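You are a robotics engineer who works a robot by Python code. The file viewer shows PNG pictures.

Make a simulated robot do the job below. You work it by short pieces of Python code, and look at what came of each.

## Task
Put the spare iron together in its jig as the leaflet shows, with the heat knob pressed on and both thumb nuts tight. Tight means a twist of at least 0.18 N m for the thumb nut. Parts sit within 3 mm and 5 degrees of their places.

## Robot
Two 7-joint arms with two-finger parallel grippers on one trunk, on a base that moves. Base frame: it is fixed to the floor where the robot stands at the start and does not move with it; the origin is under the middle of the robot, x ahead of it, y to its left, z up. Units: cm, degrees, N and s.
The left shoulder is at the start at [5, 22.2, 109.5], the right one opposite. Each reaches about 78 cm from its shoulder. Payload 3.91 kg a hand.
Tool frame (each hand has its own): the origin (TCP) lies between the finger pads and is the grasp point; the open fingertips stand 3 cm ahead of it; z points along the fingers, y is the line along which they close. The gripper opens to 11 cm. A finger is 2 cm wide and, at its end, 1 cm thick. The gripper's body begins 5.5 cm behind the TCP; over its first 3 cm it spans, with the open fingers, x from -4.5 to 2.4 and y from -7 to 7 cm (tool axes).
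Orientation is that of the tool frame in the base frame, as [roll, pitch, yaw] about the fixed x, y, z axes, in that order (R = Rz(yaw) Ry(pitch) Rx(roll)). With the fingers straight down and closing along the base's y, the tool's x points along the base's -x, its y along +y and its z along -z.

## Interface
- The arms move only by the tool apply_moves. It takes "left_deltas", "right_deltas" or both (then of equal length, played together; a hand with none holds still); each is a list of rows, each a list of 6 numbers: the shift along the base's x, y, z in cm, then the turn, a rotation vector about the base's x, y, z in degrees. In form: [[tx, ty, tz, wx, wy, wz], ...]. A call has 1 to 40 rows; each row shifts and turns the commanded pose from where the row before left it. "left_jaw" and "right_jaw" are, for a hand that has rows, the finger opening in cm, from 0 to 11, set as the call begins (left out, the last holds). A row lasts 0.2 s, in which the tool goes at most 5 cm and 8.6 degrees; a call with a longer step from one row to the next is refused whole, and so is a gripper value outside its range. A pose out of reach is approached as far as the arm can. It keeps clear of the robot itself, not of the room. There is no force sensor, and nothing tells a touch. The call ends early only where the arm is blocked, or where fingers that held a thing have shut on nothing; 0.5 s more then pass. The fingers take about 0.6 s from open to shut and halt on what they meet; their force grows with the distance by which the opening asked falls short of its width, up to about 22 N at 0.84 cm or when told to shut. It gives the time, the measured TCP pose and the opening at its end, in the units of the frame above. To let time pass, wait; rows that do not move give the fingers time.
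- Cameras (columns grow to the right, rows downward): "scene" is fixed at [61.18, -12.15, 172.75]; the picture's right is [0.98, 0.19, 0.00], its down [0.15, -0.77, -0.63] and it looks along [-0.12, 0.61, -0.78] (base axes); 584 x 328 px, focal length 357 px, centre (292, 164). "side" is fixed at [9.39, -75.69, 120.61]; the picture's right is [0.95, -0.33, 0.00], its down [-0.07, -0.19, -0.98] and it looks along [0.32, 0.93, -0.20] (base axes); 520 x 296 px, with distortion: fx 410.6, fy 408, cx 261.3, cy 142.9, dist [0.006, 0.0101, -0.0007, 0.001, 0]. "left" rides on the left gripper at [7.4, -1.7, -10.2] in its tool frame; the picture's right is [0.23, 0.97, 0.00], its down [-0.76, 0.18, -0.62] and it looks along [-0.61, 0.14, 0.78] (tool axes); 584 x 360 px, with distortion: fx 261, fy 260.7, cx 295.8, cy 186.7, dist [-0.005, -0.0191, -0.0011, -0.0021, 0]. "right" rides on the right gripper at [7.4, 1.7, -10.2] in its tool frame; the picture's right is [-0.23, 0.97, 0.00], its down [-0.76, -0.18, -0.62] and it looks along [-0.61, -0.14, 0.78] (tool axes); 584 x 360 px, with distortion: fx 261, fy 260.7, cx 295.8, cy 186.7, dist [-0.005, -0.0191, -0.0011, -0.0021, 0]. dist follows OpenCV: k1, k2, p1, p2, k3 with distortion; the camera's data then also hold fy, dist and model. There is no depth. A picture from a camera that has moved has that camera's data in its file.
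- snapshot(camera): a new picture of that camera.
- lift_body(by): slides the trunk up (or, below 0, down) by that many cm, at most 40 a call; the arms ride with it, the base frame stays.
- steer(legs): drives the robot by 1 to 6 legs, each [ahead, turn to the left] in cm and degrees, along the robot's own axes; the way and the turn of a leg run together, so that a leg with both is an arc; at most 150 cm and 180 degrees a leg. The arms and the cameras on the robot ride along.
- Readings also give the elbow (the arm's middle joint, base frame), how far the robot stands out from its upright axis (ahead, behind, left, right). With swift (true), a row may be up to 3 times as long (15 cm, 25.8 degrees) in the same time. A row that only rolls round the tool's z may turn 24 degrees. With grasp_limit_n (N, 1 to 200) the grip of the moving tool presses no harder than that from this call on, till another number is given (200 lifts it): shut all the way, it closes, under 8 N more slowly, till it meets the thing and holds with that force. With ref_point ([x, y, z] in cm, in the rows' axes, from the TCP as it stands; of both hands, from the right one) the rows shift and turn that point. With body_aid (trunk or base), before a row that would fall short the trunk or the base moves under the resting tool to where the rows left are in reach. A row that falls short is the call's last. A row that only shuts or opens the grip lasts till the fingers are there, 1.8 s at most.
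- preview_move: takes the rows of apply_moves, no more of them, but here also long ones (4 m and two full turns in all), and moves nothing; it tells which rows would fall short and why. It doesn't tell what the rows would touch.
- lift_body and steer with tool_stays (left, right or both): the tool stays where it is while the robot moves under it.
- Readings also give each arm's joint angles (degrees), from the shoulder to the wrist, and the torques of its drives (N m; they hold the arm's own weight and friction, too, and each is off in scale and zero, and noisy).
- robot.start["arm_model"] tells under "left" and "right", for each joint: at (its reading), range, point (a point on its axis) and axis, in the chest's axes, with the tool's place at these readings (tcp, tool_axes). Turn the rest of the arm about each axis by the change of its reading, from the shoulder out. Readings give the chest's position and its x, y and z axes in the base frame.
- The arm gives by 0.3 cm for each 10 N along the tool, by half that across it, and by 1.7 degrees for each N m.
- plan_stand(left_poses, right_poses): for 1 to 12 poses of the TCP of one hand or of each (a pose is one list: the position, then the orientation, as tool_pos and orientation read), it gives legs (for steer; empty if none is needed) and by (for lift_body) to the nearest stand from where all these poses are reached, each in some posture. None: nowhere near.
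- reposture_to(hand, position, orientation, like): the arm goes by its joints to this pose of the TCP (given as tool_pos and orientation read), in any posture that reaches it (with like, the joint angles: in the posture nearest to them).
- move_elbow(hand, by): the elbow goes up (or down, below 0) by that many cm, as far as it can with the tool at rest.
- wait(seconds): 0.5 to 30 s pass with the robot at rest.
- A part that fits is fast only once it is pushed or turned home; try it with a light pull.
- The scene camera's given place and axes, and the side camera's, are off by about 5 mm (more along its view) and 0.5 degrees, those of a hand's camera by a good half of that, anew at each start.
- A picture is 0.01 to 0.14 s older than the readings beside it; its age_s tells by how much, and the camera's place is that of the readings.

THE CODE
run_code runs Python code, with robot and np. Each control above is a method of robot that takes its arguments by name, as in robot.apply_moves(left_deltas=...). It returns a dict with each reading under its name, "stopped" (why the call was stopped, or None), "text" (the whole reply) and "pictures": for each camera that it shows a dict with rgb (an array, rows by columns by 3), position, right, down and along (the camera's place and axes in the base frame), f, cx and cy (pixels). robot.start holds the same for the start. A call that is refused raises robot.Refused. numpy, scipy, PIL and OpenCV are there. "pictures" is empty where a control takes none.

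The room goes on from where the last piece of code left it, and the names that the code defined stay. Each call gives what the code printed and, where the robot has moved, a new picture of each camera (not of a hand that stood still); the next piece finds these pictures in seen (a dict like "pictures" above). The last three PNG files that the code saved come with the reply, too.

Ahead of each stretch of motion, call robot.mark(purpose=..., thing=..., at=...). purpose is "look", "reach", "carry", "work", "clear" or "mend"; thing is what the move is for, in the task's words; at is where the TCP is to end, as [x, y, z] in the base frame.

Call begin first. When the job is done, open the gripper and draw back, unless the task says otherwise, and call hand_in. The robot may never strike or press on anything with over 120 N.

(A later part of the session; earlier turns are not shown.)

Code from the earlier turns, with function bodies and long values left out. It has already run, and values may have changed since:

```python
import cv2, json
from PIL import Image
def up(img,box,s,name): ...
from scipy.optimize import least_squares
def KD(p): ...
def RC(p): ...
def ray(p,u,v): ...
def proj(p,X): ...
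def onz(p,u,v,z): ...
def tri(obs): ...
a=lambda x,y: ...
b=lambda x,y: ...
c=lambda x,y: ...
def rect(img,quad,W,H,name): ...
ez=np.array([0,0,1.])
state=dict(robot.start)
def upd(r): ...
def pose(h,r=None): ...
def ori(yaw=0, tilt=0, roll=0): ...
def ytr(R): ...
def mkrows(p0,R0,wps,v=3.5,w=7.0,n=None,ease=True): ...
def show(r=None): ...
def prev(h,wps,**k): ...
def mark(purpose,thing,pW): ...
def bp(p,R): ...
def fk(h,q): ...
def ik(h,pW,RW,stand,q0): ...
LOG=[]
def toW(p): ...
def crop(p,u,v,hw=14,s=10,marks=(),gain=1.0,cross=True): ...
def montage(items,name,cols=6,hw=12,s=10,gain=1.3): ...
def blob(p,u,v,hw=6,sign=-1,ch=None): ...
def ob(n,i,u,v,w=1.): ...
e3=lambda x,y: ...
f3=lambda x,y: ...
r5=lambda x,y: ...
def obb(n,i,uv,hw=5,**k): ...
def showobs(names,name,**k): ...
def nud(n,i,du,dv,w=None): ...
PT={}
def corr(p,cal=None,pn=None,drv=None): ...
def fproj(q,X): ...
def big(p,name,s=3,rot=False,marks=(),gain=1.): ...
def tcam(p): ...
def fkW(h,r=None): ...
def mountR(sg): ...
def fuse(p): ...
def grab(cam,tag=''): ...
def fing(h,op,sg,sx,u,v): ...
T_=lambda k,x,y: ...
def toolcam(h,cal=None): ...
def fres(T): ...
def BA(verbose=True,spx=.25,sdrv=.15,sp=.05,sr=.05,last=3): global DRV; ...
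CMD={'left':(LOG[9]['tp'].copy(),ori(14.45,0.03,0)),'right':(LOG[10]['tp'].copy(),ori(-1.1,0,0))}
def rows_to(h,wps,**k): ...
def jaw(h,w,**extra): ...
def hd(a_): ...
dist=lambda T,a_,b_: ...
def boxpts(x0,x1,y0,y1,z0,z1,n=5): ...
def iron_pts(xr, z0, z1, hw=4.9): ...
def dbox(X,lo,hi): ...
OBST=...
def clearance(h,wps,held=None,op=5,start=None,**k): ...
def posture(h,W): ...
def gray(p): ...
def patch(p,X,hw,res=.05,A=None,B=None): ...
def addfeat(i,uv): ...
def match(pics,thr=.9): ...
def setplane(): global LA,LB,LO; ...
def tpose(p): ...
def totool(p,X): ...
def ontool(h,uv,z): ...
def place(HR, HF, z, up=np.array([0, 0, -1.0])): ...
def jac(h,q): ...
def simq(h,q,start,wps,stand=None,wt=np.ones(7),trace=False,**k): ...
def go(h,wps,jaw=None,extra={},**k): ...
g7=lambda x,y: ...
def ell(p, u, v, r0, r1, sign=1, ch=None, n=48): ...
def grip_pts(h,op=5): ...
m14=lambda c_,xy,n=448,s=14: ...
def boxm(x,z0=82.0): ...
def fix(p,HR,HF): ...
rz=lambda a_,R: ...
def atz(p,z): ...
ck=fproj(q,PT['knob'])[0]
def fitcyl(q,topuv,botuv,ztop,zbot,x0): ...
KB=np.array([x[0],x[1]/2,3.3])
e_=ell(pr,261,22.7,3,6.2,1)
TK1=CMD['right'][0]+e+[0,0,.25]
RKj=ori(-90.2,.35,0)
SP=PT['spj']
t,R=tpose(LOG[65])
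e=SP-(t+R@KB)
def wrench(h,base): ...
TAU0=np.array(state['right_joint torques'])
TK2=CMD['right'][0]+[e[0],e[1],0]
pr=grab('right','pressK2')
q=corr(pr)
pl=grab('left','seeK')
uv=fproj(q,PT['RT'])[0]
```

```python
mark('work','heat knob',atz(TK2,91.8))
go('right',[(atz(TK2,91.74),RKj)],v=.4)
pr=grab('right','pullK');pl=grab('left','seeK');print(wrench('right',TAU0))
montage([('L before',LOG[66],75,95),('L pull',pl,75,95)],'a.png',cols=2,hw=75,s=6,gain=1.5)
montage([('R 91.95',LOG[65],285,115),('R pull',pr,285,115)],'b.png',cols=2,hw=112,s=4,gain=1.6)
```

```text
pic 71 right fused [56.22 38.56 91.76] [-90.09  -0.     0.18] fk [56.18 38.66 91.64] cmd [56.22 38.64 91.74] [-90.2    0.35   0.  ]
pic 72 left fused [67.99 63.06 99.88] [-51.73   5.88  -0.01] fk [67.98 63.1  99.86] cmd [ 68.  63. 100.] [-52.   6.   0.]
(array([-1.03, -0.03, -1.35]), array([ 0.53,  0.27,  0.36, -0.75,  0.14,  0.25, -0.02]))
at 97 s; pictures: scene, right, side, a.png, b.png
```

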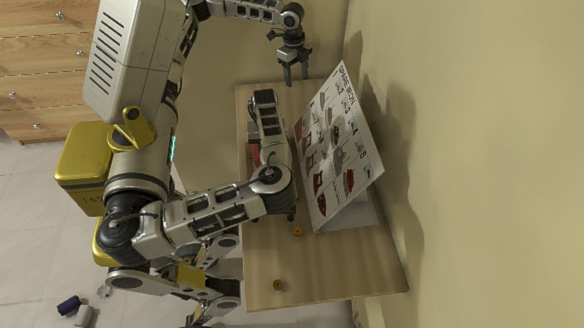

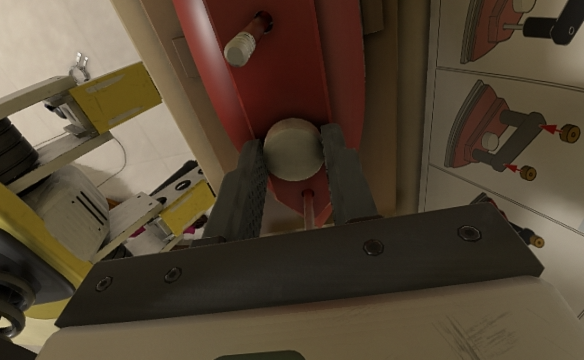

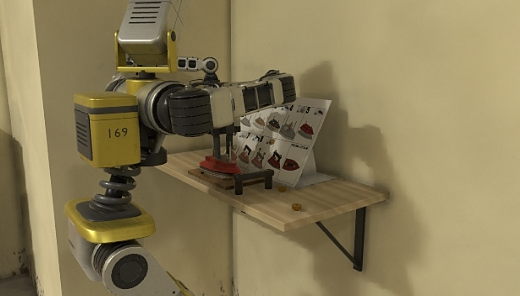

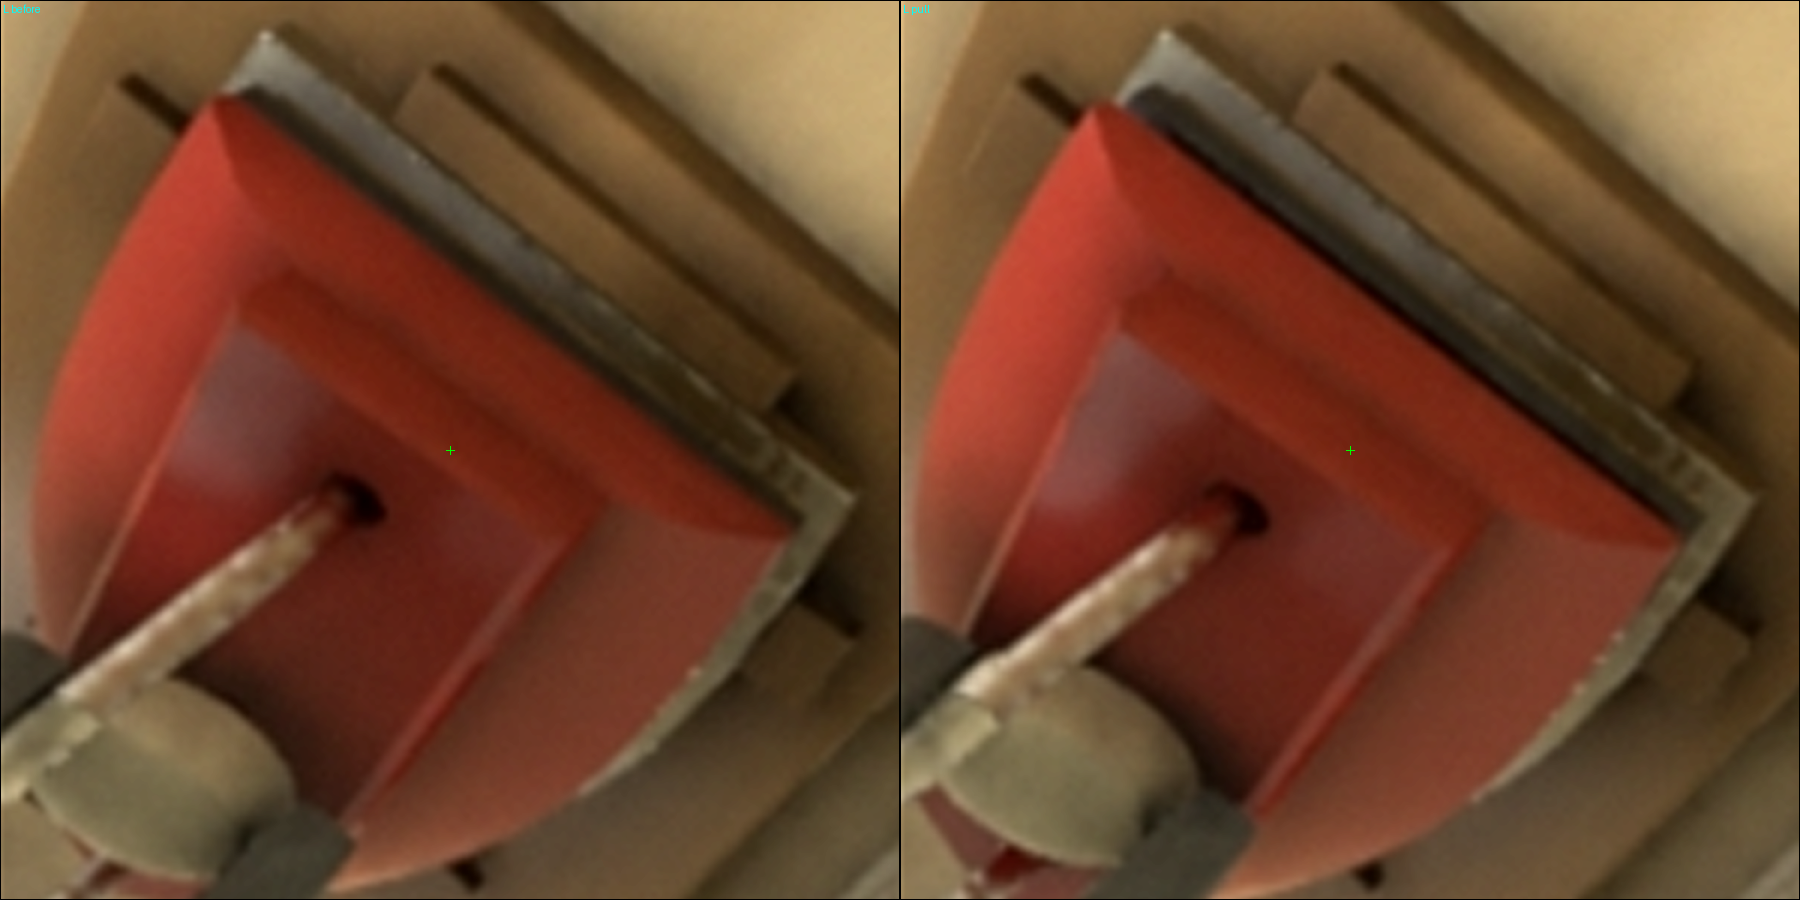

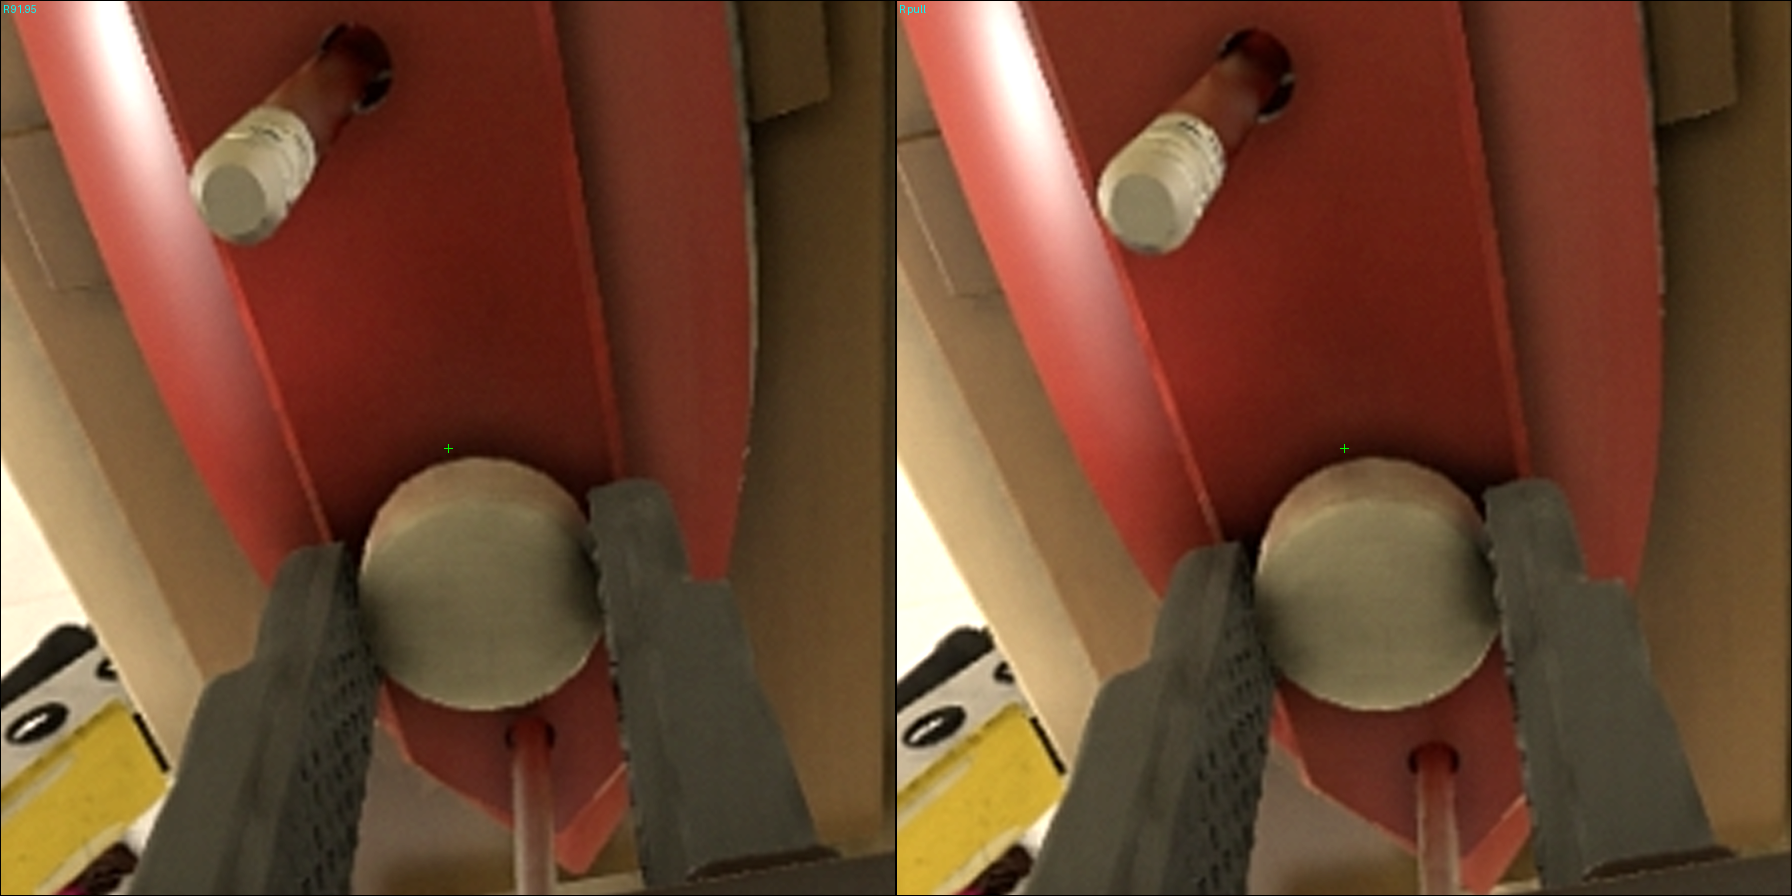

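```python
mark('work','heat knob',atz(TK2,91.05))
go('right',[(atz(TK2,90.85),RKj)],v=.35)
pr=grab('right','backK');print(wrench('right',TAU0))
mark('clear','heat knob',atz(TK2,99))
jaw('right',4.6)
pr=grab('right','relK');pl=grab('left','seeK')
montage([('L before',LOG[66],75,95),('L now',pl,75,95)],'c.png',cols=2,hw=75,s=6,gain=1.5)
ax=PT['h2']-PT['h1'];ywH=np.degrees(np.arctan2(ax[1],ax[0]));GH=atz((PT['h1']+PT['h2'])/2,89.2);print(GH,ywH)
RH=ori(ywH,.3,0)
W=[(atz(TK2,98.8),RKj),([56,32,100],ori(-65)),(GH+[0,0,5],RH)]
clearance('right',W,op=4.6,w=8)
mark('reach','handle',GH)
go('right',W,w=8);show()
pr=grab('right','hoverH');pl=grab('left','seeK2');match([pr['i']]);big(pr,'a.png',marks=fproj(corr(pr),[PT['h1'],PT['h2'],PT['nut1'],PT['FT']]),gain=1.5)
```

```text
pic 73 right fused [56.17 38.65 91.02] [-90.1    0.     0.23] fk [56.15 38.68 90.95] cmd [56.22 38.64 90.85] [-90.2    0.35   0.  ]
(array([ 0.07, -0.6 ,  4.03]), array([-1.12, -0.45, -1.14,  0.03,  0.06,  0.  , -0.03]))
opening 4.61 None
pic 74 right fused [56.19 38.67 90.96] [-90.03  -0.16  -0.22] fk [56.19 38.69 90.84] cmd [56.22 38.64 90.85] [-90.2    0.35   0.  ]
pic 75 left fused [67.97 63.06 99.87] [-51.73   5.87  -0.02] fk [67.98 63.09 99.87] cmd [ 68.  63. 100.] [-52.   6.   0.]
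[55.4  20.46 89.2 ] -5.61697882476629
14 rows {'leaf': (8.9, 0), 'wallB': (24.7, 5), 'wallL': (33.9, 2), 'rodF': (1.8, 4), 'rodR': (4.4, 0), 'red': (1.3, 0), 'handle': (3.1, 13), 'jig': (4.0, 0), 'other': (8.8, 0)}
t 102.0 stopped None
left [68.   62.99 99.9 ] [-51.8   5.9  -0.2] open 6.54 elbow [ 39.71  74.28 119.72] 
   q [-43.1, 118.2, 44.3, 92.6, 113.0, -81.7, -29.2] tau [10.74, 6.54, 5.35, -2.0, -0.01, 0.0, 0.0]
right [55.34 20.36 94.38] [-5.6 -0.2 -0.1] open 4.61 elbow [ 53.67  -8.35 111.29] 
   q [93.1, 27.6, -85.6, 119.0, -84.6, 93.9, -83.9] tau [12.46, 0.24, 7.4, -0.72, 0.09, 0.05, 0.07]
pic 76 right fused [55.36 20.39 94.28] [-5.61 -0.19 -0.08] fk [55.31 20.45 94.19] cmd [55.4  20.46 94.2 ] [-5.62  0.3   0.  ]
pic 77 left fused [67.98 63.05 99.87] [-51.73   5.87  -0.02] fk [67.97 63.08 99.88] cmd [ 68.  63. 100.] [-52.   6.   0.]
76 ['L18', 'L30']
at 102 s; pictures: scene, right, side, c.png, a.png
```

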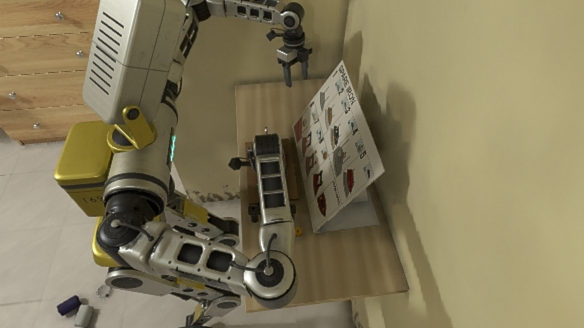

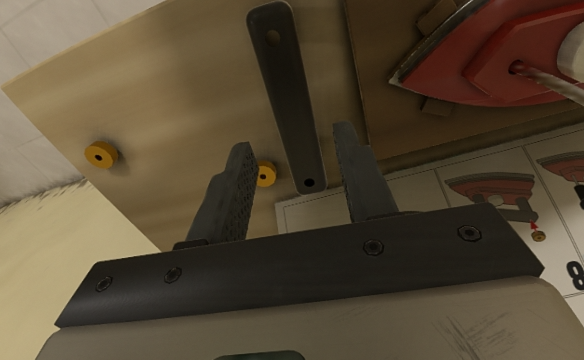

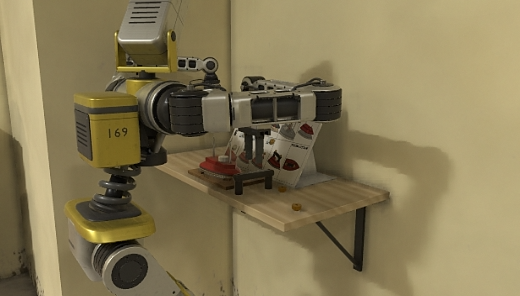

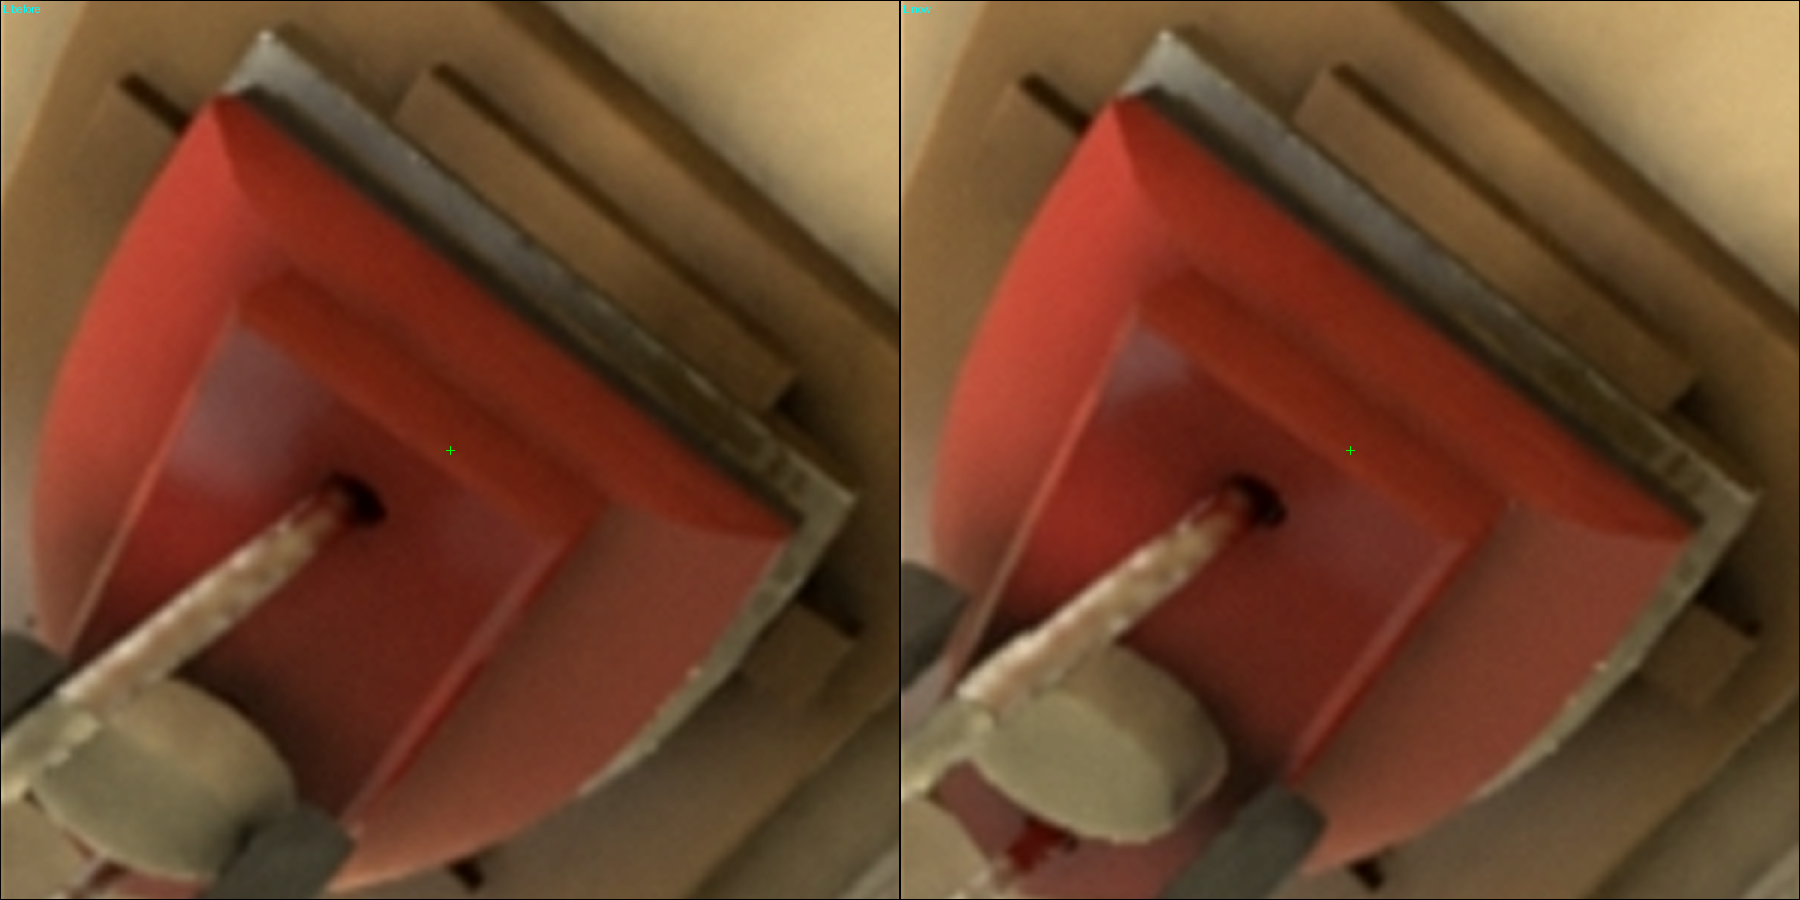

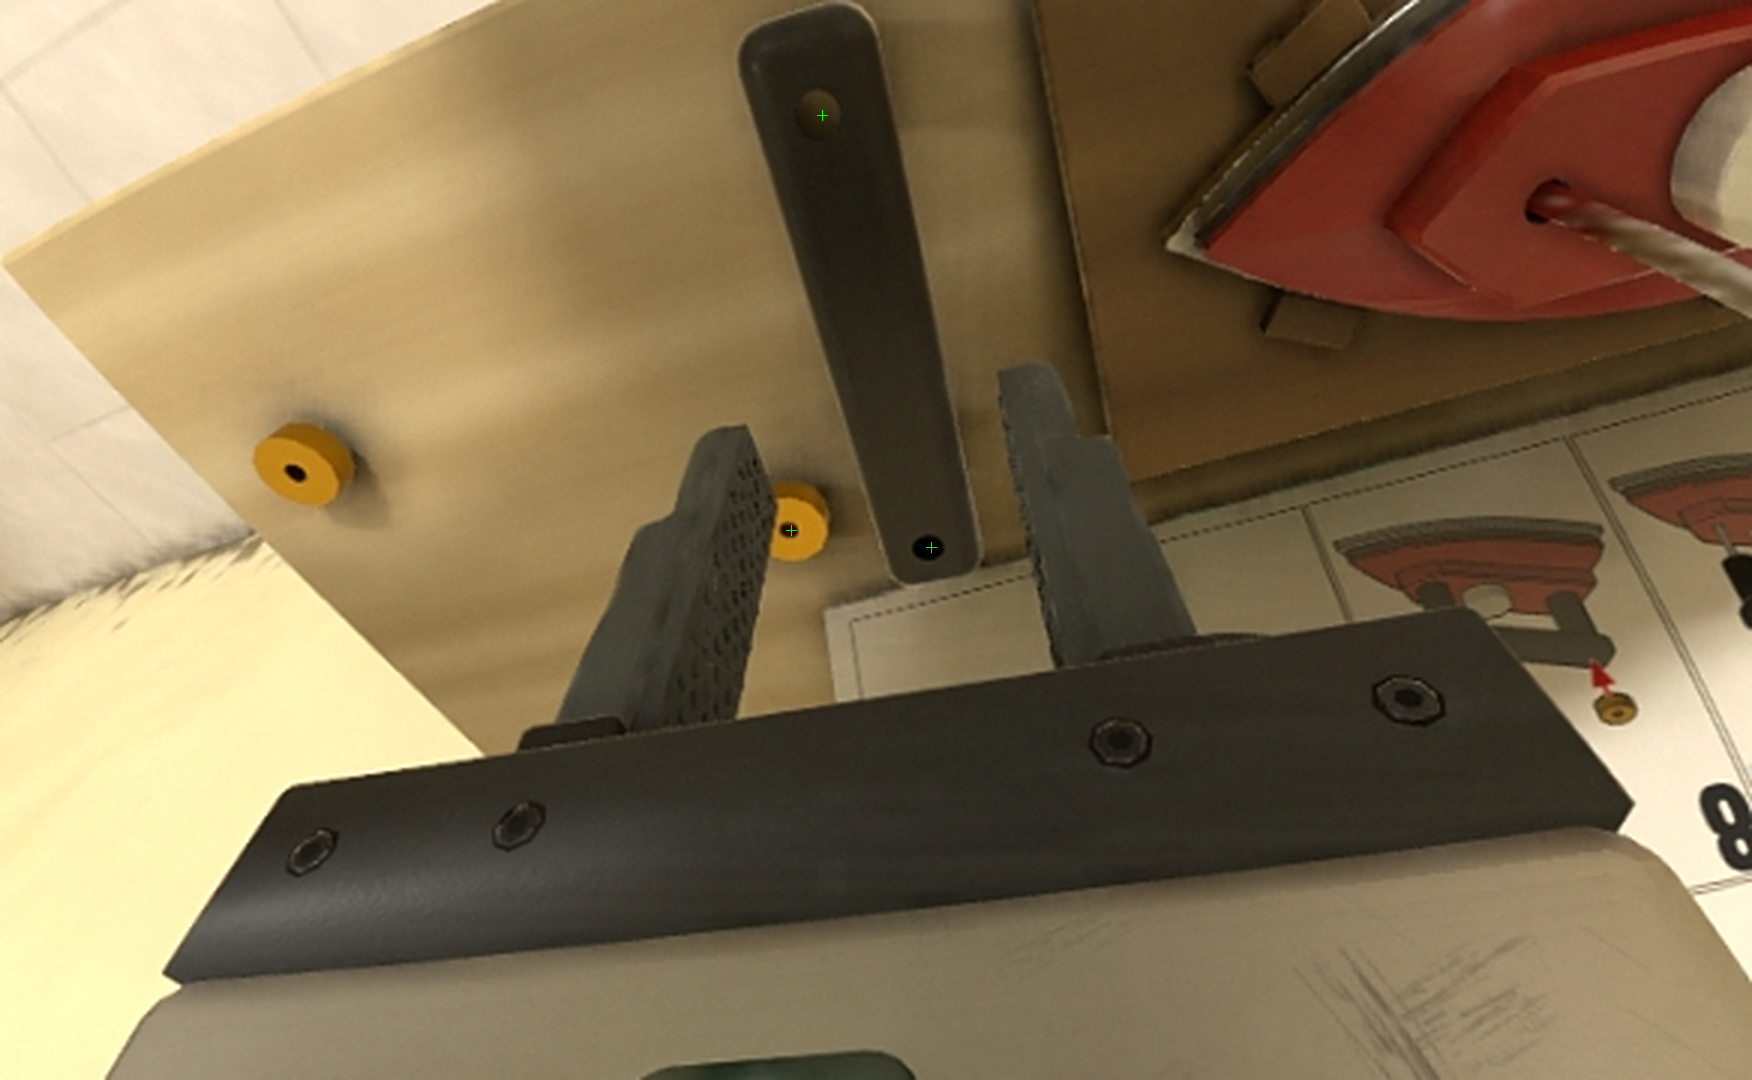

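```python
i=76
ob('h1',i,*ell(LOG[i],*e3(818,115),5,10.5,-1,ch=[1,0,-1])[0]);ob('h2',i,*ell(LOG[i],*e3(928,547),2.5,7)[0]);ob('nut1',i,*ell(LOG[i],*e3(789,530),1.5,5)[0]);ob('nut2',i,*ell(LOG[i],*e3(295,472),1.5,5.5)[0])
BA(['h1','h2','nut1','nut2'],last=1)
ax=PT['h2']-PT['h1'];ywH=np.degrees(np.arctan2(ax[1],ax[0]));GH=atz((PT['h1']+PT['h2'])/2,88.9);off=tpose(LOG[i])[0]-CMD['right'][0];print(GH,ywH,off)
GHc=GH-off;RH=ori(ywH,.4,0.05)
go('right',[(GHc,RH)],v=2)
pr=grab('right','preH');q=corr(pr);uh=fproj(q,[PT['h1'],PT['h2']]);b2=blob(pr,*uh[1],10);print(uh,b2)
if np.linalg.norm(uh[1]-b2)<4:
    jaw('right',0);pg=grab('right','gripH')
    montage([('pre',pr,*uh[0]),('pre',pr,*uh[1]),('grip',pg,*uh[0]),('grip',pg,*uh[1])],'a.png',cols=4,hw=20,s=11,gain=2.5)
```

```text
left [-0.04 -0.23  0.11  0.15 -0.3  -0.16] +- [0.01 0.04 0.04 0.05 0.04 0.04]
right [ 0.2  -0.03  0.03  0.02  0.12  0.17] +- [0.02 0.04 0.04 0.06 0.05 0.04]
drv [ 0.01  0.04 -0.04] cost 271.4 n 619
20 left rms 0.32 [-0.07 -0.01  0.01  0.03 -0.01  0.02] [('FT', array([ 0.1, -1.2]))]
21 left rms 0.24 [ 0.03 -0.02  0.02 -0.05 -0.01 -0.01] [('L26', array([0.5, 0.6]))]
76 right rms 0.07 [ 0.03  0.05 -0.   -0.   -0.    0.02] []
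nut1 [61.83 14.85 83.34] +- [0.03 0.03 0.06]
nut2 [54.75  0.76 83.34] +- [0.03 0.04 0.06]
h1 [50.22 20.96 87.95] +- [0.02 0.02 0.06]
h2 [60.57 19.94 87.95] +- [0.03 0.02 0.06]
[55.4  20.45 88.9 ] -5.662528104920055 [-0.02 -0.02  0.08]
pic 78 right fused [55.42 20.49 88.85] [-5.73 -0.18 -0.08] fk [55.42 20.48 88.75] cmd [55.41 20.46 88.82] [-5.66  0.4   0.05]
[[260.41  60.83]
 [311.13 233.63]] (np.float64(312.1444478879649), np.float64(232.38119636911287))
opening 2.64 None
pic 79 right fused [55.39 20.46 88.83] [-5.7   0.19 -0.1 ] fk [55.37 20.49 88.76] cmd [55.41 20.46 88.82] [-5.66  0.4   0.05]
at 104 s; pictures: scene, right, side, a.png
```

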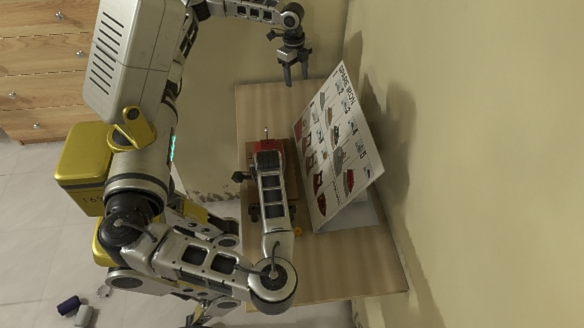

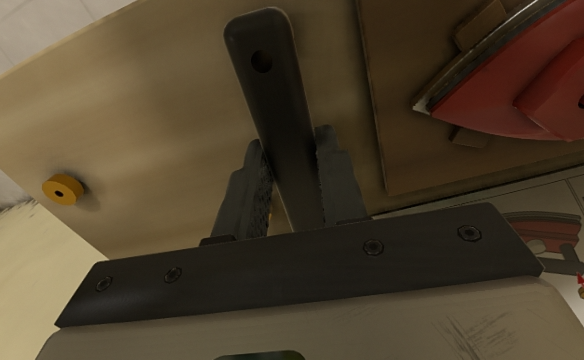

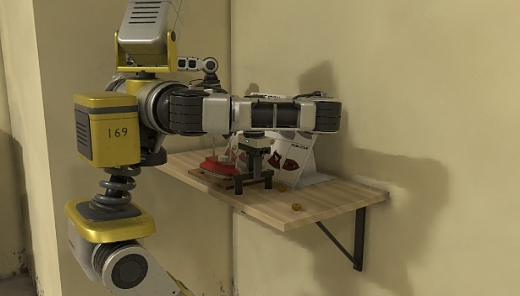

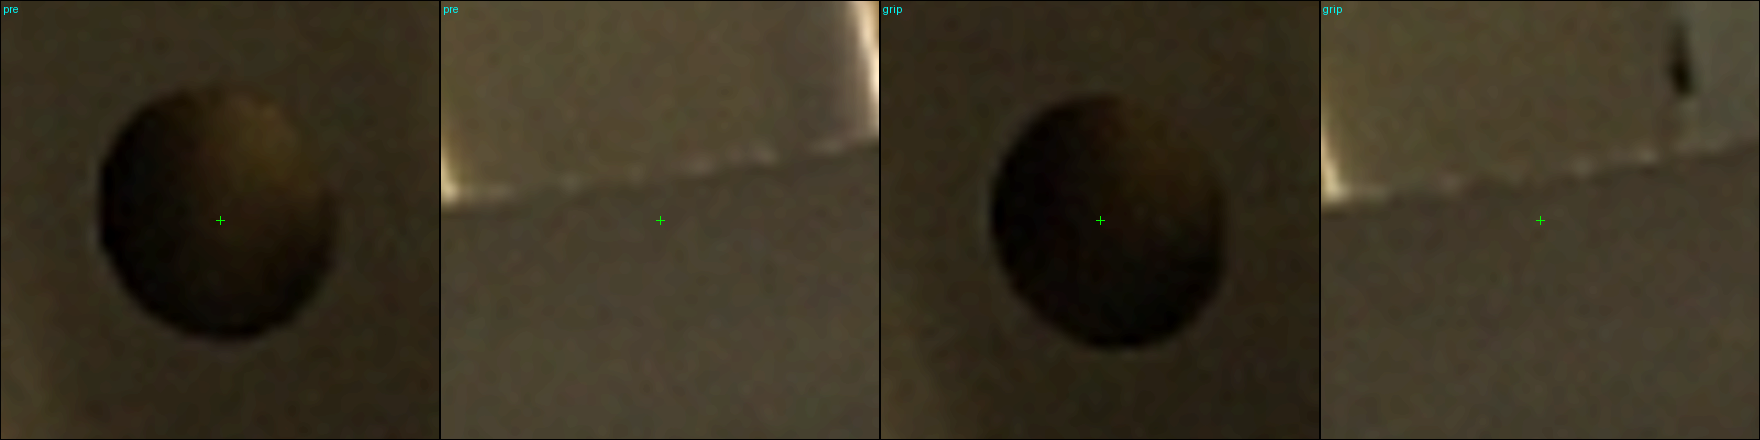

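```python
ob('h1',78,*(uh[0]+[-.3,-.6]))
for i in(78,79):
    ob('nut2',i,*ell(LOG[i],*blob(LOG[i],*fproj(corr(LOG[i]),PT['nut2'])[0],7),2,6.5)[0])
BA(['h1','h2'],last=2)
t,R=tpose(LOG[79]);UP=R.T@ez;UP[1]=0;print(UP)
UH=uh[0]+[.7,.1]
HRt=ontool('right',UH,totool(LOG[79],PT['h1'])[2]);HFt=HRt+10.4*np.cross([0,1,0],UP);HFt[1]=-.01;print(HRt,HFt,totool(LOG[79],PT['h2']))
HR=HRt-5.97*UP;HF=HFt-5.97*UP
THd,RHd=place(HR,HF,94.9+.45,UP);print(THd,ytr(RHd))
y_=ytr(RHd);RHc=ori(y_[0]-.1,y_[1]+.35,0)
OBST['handle']=([0,0,0],[1,1,1])
held=np.vstack([boxpts(-6.6,6.6,-1.35,1.35,.8,3),boxpts(4,6.4,-1.2,1.2,3,6.85),boxpts(-6.4,-4,-1.2,1.2,3,6.85)])
W=[(GHc+[0,0,6],ori(-12)),([55.8,24,102],ori(-55)),(THd+[0,-4,1.2],RHc),(THd,RHc)]
clearance('right',W,held,op=2.7,w=8);r=prev('right',W)
mark('carry','handle',atz(THd,94.5))
go('right',W,w=8);show()
pr=grab('right','overH');pl=grab('left','seeH');pd=grab('side');match([pr['i']]);BA(['FT','RT'],last=1);e,dy=fix(pr,HR,HF);q=corr(pr)
montage([('R',pr,*UH,fproj(q,PT['RT'])),('R0',LOG[79],*UH),('side',pd,*fproj(corr(pd),(PT['FT']+PT['RT'])/2)[0])],'a.png',cols=3,hw=24,s=12,gain=2)
```

```text
left [-0.04 -0.23  0.11  0.16 -0.29 -0.16] +- [0.01 0.04 0.04 0.05 0.04 0.04]
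right [ 0.2  -0.03  0.03  0.02  0.12  0.17] +- [0.02 0.04 0.04 0.06 0.05 0.04]
drv [ 0.01  0.03 -0.04] cost 272.1 n 625
20 left rms 0.31 [-0.07 -0.01  0.01  0.03 -0.    0.02] [('FT', array([ 0.1, -1.2]))]
21 left rms 0.24 [ 0.03 -0.02  0.02 -0.05 -0.01 -0.01] [('L26', array([0.5, 0.6]))]
78 right rms 0.04 [ 0.01  0.    0.02 -0.01  0.   -0.01] []
79 right rms 0.01 [ 0.  0. -0.  0. -0.  0.] []
h1 [50.22 20.96 87.95] +- [0.02 0.02 0.06]
h2 [60.57 19.93 87.95] +- [0.02 0.02 0.06]
[-0.  0. -1.]
[ 5.22 -0.01  0.86] [-5.18 -0.01  0.89] [-5.2  -0.01  0.89]
[ 56.28  39.7  102.19] [-90.35   0.19   0.  ]
14 rows {'leaf': (4.1, 0), 'wallB': (24.6, 10), 'wallL': (32.8, 13), 'rodF': (0.5, 13), 'rodR': (0.4, 13), 'red': (4.8, 3), 'handle': (96.8, 0), 'jig': (1.9, 1), 'other': (8.1, 13)}
every row is in reach
t 107.1 stopped None
left [68.   62.97 99.9 ] [-51.8   5.9  -0.1] open 6.54 elbow [ 39.8   73.85 119.79] 
   q [-43.2, 118.2, 44.2, 92.7, 112.9, -81.5, -29.2] tau [10.33, 5.88, 5.71, -2.27, 0.07, 0.02, -0.05]
right [ 56.23  39.74 102.38] [-90.5   0.2  -0.1] open 2.64 elbow [ 54.28  11.16 118.94] 
   q [108.1, -10.4, -86.0, 79.1, -72.5, 94.1, 0.2] tau [12.22, 2.75, 7.3, -1.82, -0.1, -0.14, 0.06]
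pic 80 right fused [ 56.29  39.69 102.33] [-90.52   0.18  -0.07] fk [ 56.3   39.71 102.32] cmd [ 56.28  39.7  102.19] [-90.45   0.54   0.  ]
pic 81 left fused [67.99 63.04 99.88] [-51.75   5.85   0.  ] fk [67.99 63.08 99.9 ] cmd [ 68.  63. 100.] [-52.   6.   0.]
pic 82 side
80 ['L1', 'L14', 'L25', 'L26', 'L27', 'L28', 'L29']
left [-0.04 -0.23  0.11  0.16 -0.3  -0.17] +- [0.01 0.04 0.04 0.05 0.04 0.04]
right [ 0.2  -0.04  0.03  0.05  0.11  0.17] +- [0.02 0.04 0.04 0.05 0.04 0.04]
drv [ 0.01  0.03 -0.04] cost 278.5 n 639
20 left rms 0.32 [-0.07 -0.01  0.01  0.03 -0.01  0.02] [('FT', array([ 0.1, -1.2]))]
21 left rms 0.25 [ 0.03 -0.02  0.02 -0.05 -0.01 -0.01] [('L26', array([0.6, 0.6]))]
80 right rms 0.14 [-0.01 -0.01  0.04 -0.03 -0.    0.02] []
FT [56.24 34.51 94.89] +- [0.02 0.02 0.06]
RT [56.3  44.92 94.89] +- [0.01 0.02 0.05]
holes [56.31 44.89 95.52] [56.22 34.49 95.52] fix [0.01 0.02 0.  ] 0.15
at 107 s; pictures: scene, right, side, a.png
```

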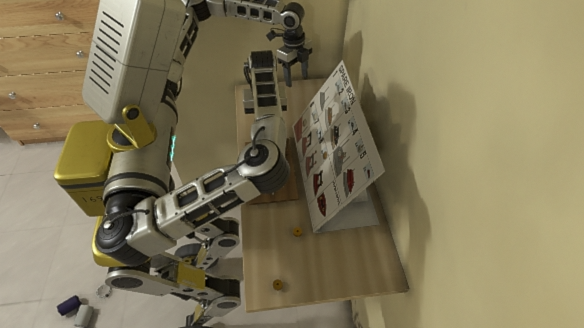

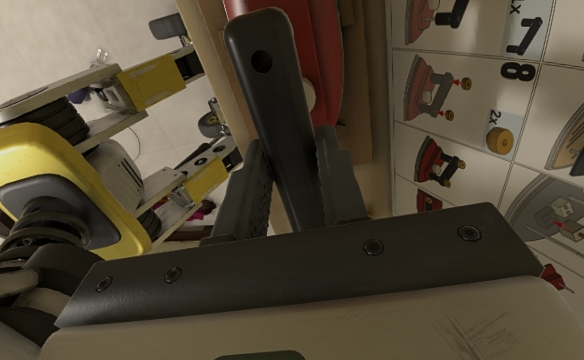

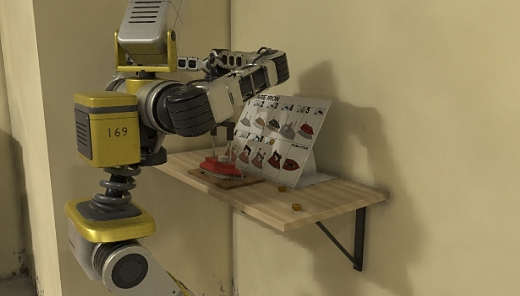

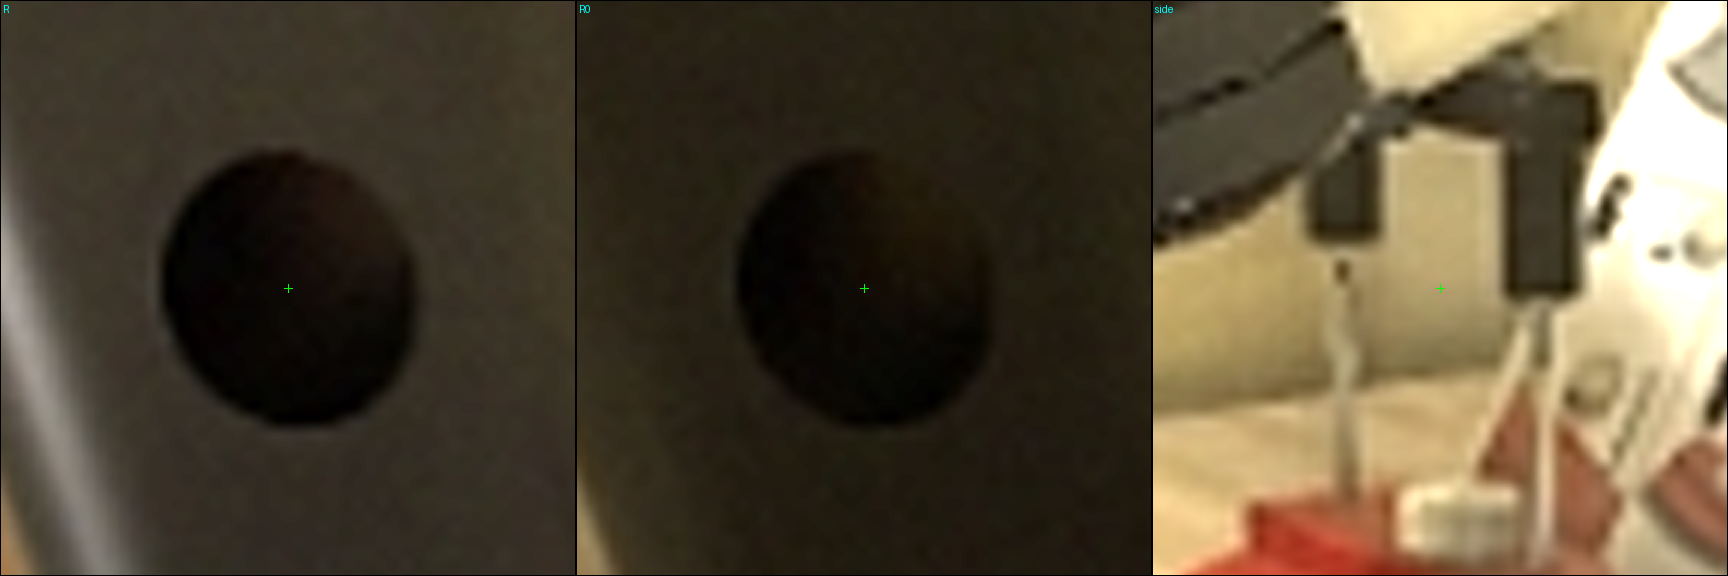

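```python
TAU0=np.array(state['right_joint torques']);T9=THd+[.01,.02,0]
go('right',[(T9+[0,0,-1.3],RHc)],v=.4)
pr=grab('right','inH');F_=wrench('right',TAU0)[0];b_=blob(pr,*UH,17);print(F_,b_,blob(LOG[80],*UH,17))
if pr['tp'][2]-CMD['right'][0][2]<.3 and F_[2]<6:
    go('right',[(atz(T9,94.42),RHc)],v=1.2)
    pr=grab('right','downH');pl=grab('left','seeH');match([pr['i']]);show()
    big(pr,'a.png',marks=fproj(corr(pr),[PT['RT']]),gain=1.6)
    montage([('L',pl,70,115)],'b.png',cols=1,hw=72,s=6,gain=1.5)
```

```text
pic 83 right fused [ 56.22  39.69 100.93] [-90.34   0.28  -0.08] fk [ 56.28  39.72 100.92] cmd [ 56.29  39.72 100.89] [-90.45   0.54   0.  ]
[ 0.49 -0.1  -0.23] (np.float64(260.5290318269789), np.float64(62.132491647959)) (np.float64(261.09015450962823), np.float64(61.38068244126467))
pic 84 right fused [56.28 39.73 94.51] [-90.43   0.27   0.02] fk [56.22 39.79 94.51] cmd [56.29 39.72 94.42] [-90.45   0.54   0.  ]
pic 85 left fused [67.98 63.06 99.89] [-51.74   5.87  -0.01] fk [67.98 63.09 99.91] cmd [ 68.  63. 100.] [-52.   6.   0.]
84 ['L19', 'L27']
t 110.1 stopped None
left [68.  63.  99.9] [-51.8   5.9  -0.1] open 6.54 elbow [ 39.8   73.85 119.79] 
   q [-43.2, 118.2, 44.2, 92.7, 112.9, -81.5, -29.2] tau [10.5, 6.3, 5.43, -1.95, 0.06, 0.02, -0.02]
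right [56.3  39.79 94.55] [-90.3   0.2  -0.1] open 2.64 elbow [ 55.38  11.21 114.99] 
   q [100.8, -10.3, -93.1, 83.3, -78.7, 86.5, 2.2] tau [11.94, 1.72, 6.85, -1.07, -0.14, -0.13, 0.09]
at 110 s; pictures: scene, right, side, a.png, b.png
```

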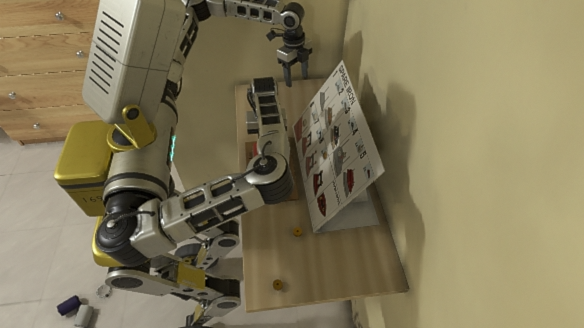

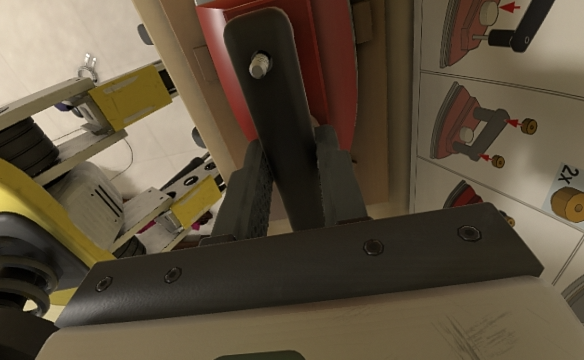

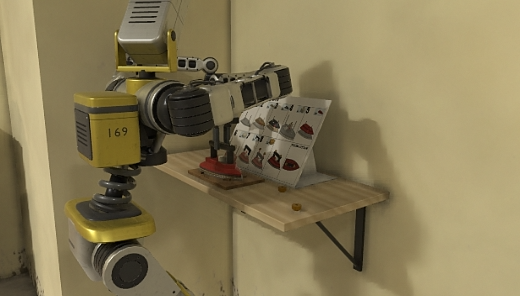

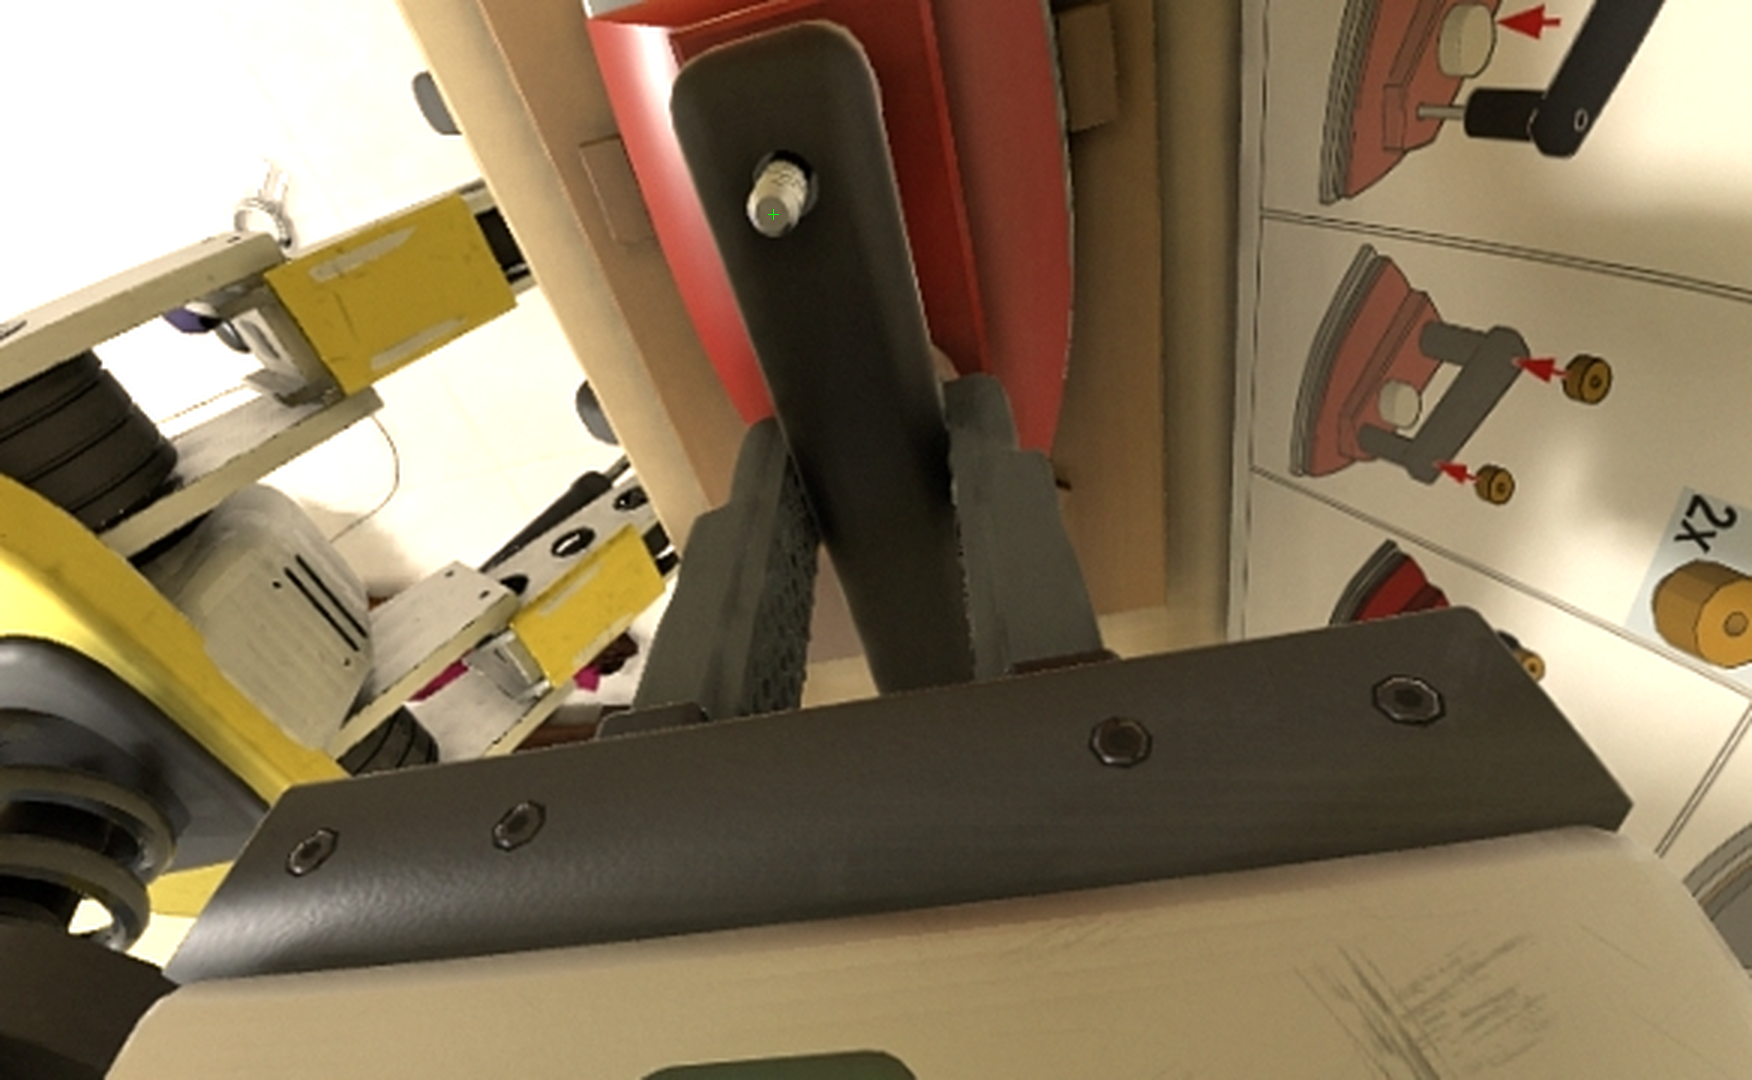

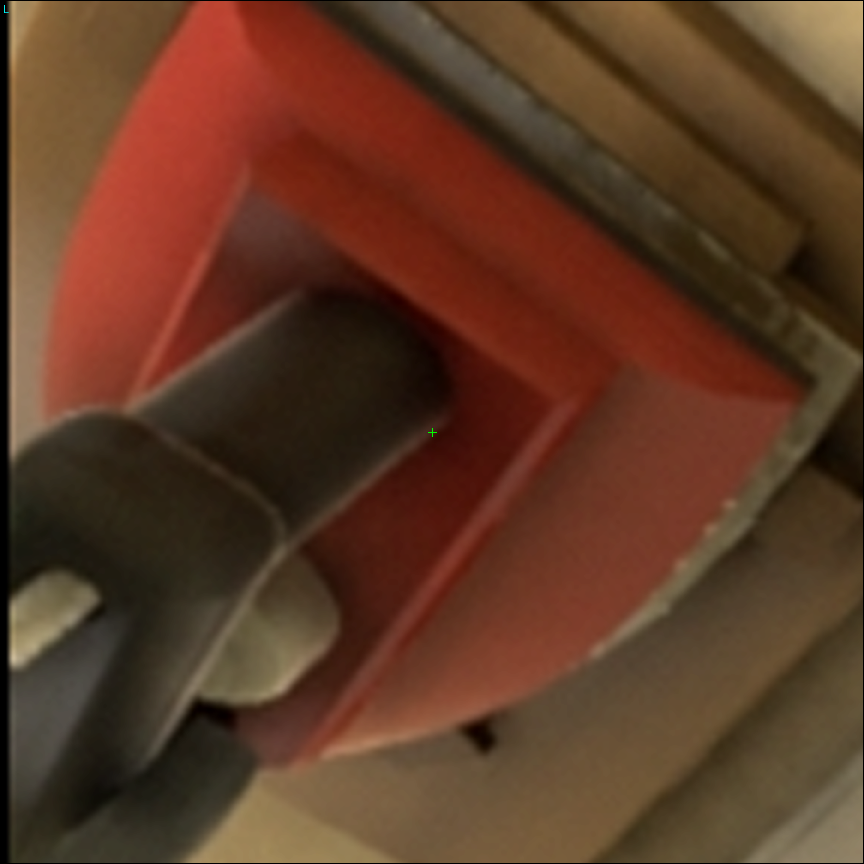

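```python
mark('clear','handle',atz(T9,99.5))
jaw('right',4.2)
pr=grab('right','relH')
def nutfit(p,C,q=None,thr=None,rr=(1.1,1.65),show_=None):
    q=q or corr(p);an=np.radians(np.arange(0,360,2.));rs=np.arange(rr[0],rr[1],.005)
    X=np.array(C)+np.stack([np.outer(np.cos(an),rs),np.outer(np.sin(an),rs),np.zeros((len(an),len(rs)))],2)
    uv=fproj(q,X.reshape(-1,3)).reshape(len(an),len(rs),2).astype(np.float32)
    g=np.asarray(p['rgb']).astype(np.float32)@np.float32([1,.3,-1.2])
    pf=cv2.GaussianBlur(cv2.remap(g,uv[...,0],uv[...,1],cv2.INTER_CUBIC),(31,1),4);r_=rs[np.gradient(pf,axis=1).argmin(1)]
    pts=np.stack([r_*np.cos(an),r_*np.sin(an)],1);out=[]
    for N in(10,12,14,16):
        best=None
        for a0 in np.arange(0,360/N,5):
            def f(x):
                A=np.radians(x[3]+np.arange(N)*360/N);return ((pts-x[:2])@np.array([np.cos(A),np.sin(A)])).max(1)-x[2]
            r=least_squares(f,[0,0,1.35,a0],loss='cauchy',f_scale=.01)
            if best is None or r.cost<best.cost: best=r
        out.append((N,round(best.cost*1e3,2),np.round(best.x,2)))
    return out
for i,n in[(62,'nut1'),(49,'nut1'),(79,'nut2'),(76,'nut2')]: print(i,n,nutfit(LOG[i],PT[n]))
def top(p,C,hw=2.2,res=.01):
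    n=int(hw/res);s=np.arange(-n,n+1)*res;aa,bb=np.meshgrid(s,-s);uv=fproj(corr(p),np.array(C)+np.stack([aa,bb,0*aa],2).reshape(-1,3)).reshape(len(s),len(s),2).astype(np.float32)
    return cv2.remap(np.asarray(p['rgb']).astype(np.uint8),uv[...,0],uv[...,1],cv2.INTER_CUBIC)
Image.fromarray(np.hstack([top(LOG[i],PT[n]) for i,n in[(62,'nut1'),(49,'nut1'),(79,'nut2'),(76,'nut2')]])).save('a.png')
```

```text
opening 4.25 None
pic 86 right fused [56.28 39.73 94.5 ] [-90.43   0.27   0.04] fk [56.22 39.79 94.49] cmd [56.29 39.72 94.42] [-90.45   0.54   0.  ]
62 nut1 [(10, np.float64(11.6), array([-0.  , -0.01,  1.26, 11.09])), (12, np.float64(1.66), array([-0.  , -0.01,  1.27, 19.75])), (14, np.float64(8.35), array([-0.  , -0.01,  1.27, 16.98])), (16, np.float64(7.75), array([-0.  , -0.01,  1.27, -5.31]))]
49 nut1 [(10, np.float64(11.54), array([-0.  ,  0.  ,  1.27, 43.51])), (12, np.float64(3.98), array([ 0.  ,  0.  ,  1.27, 20.23])), (14, np.float64(9.2), array([-0.  ,  0.  ,  1.27, 17.33])), (16, np.float64(8.47), array([-0.  ,  0.  ,  1.27, 15.14]))]
79 nut2 [(10, np.float64(17.4), array([-0.01,  0.03,  1.25, 35.73])), (12, np.float64(16.58), array([0.01, 0.02, 1.26, 9.88])), (14, np.float64(17.45), array([0.  , 0.02, 1.26, 7.99])), (16, np.float64(17.23), array([ 0.  ,  0.02,  1.26, 22.42]))]
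76 nut2 [(10, np.float64(16.97), array([-0.01,  0.03,  1.25, 34.78])), (12, np.float64(15.92), array([ 0.  ,  0.01,  1.25, 12.35])), (14, np.float64(15.83), array([-0.01,  0.02,  1.26, 17.38])), (16, np.float64(16.17), array([-0.01,  0.02,  1.26, -0.35]))]
at 111 s; pictures: scene, right, side, a.png
```

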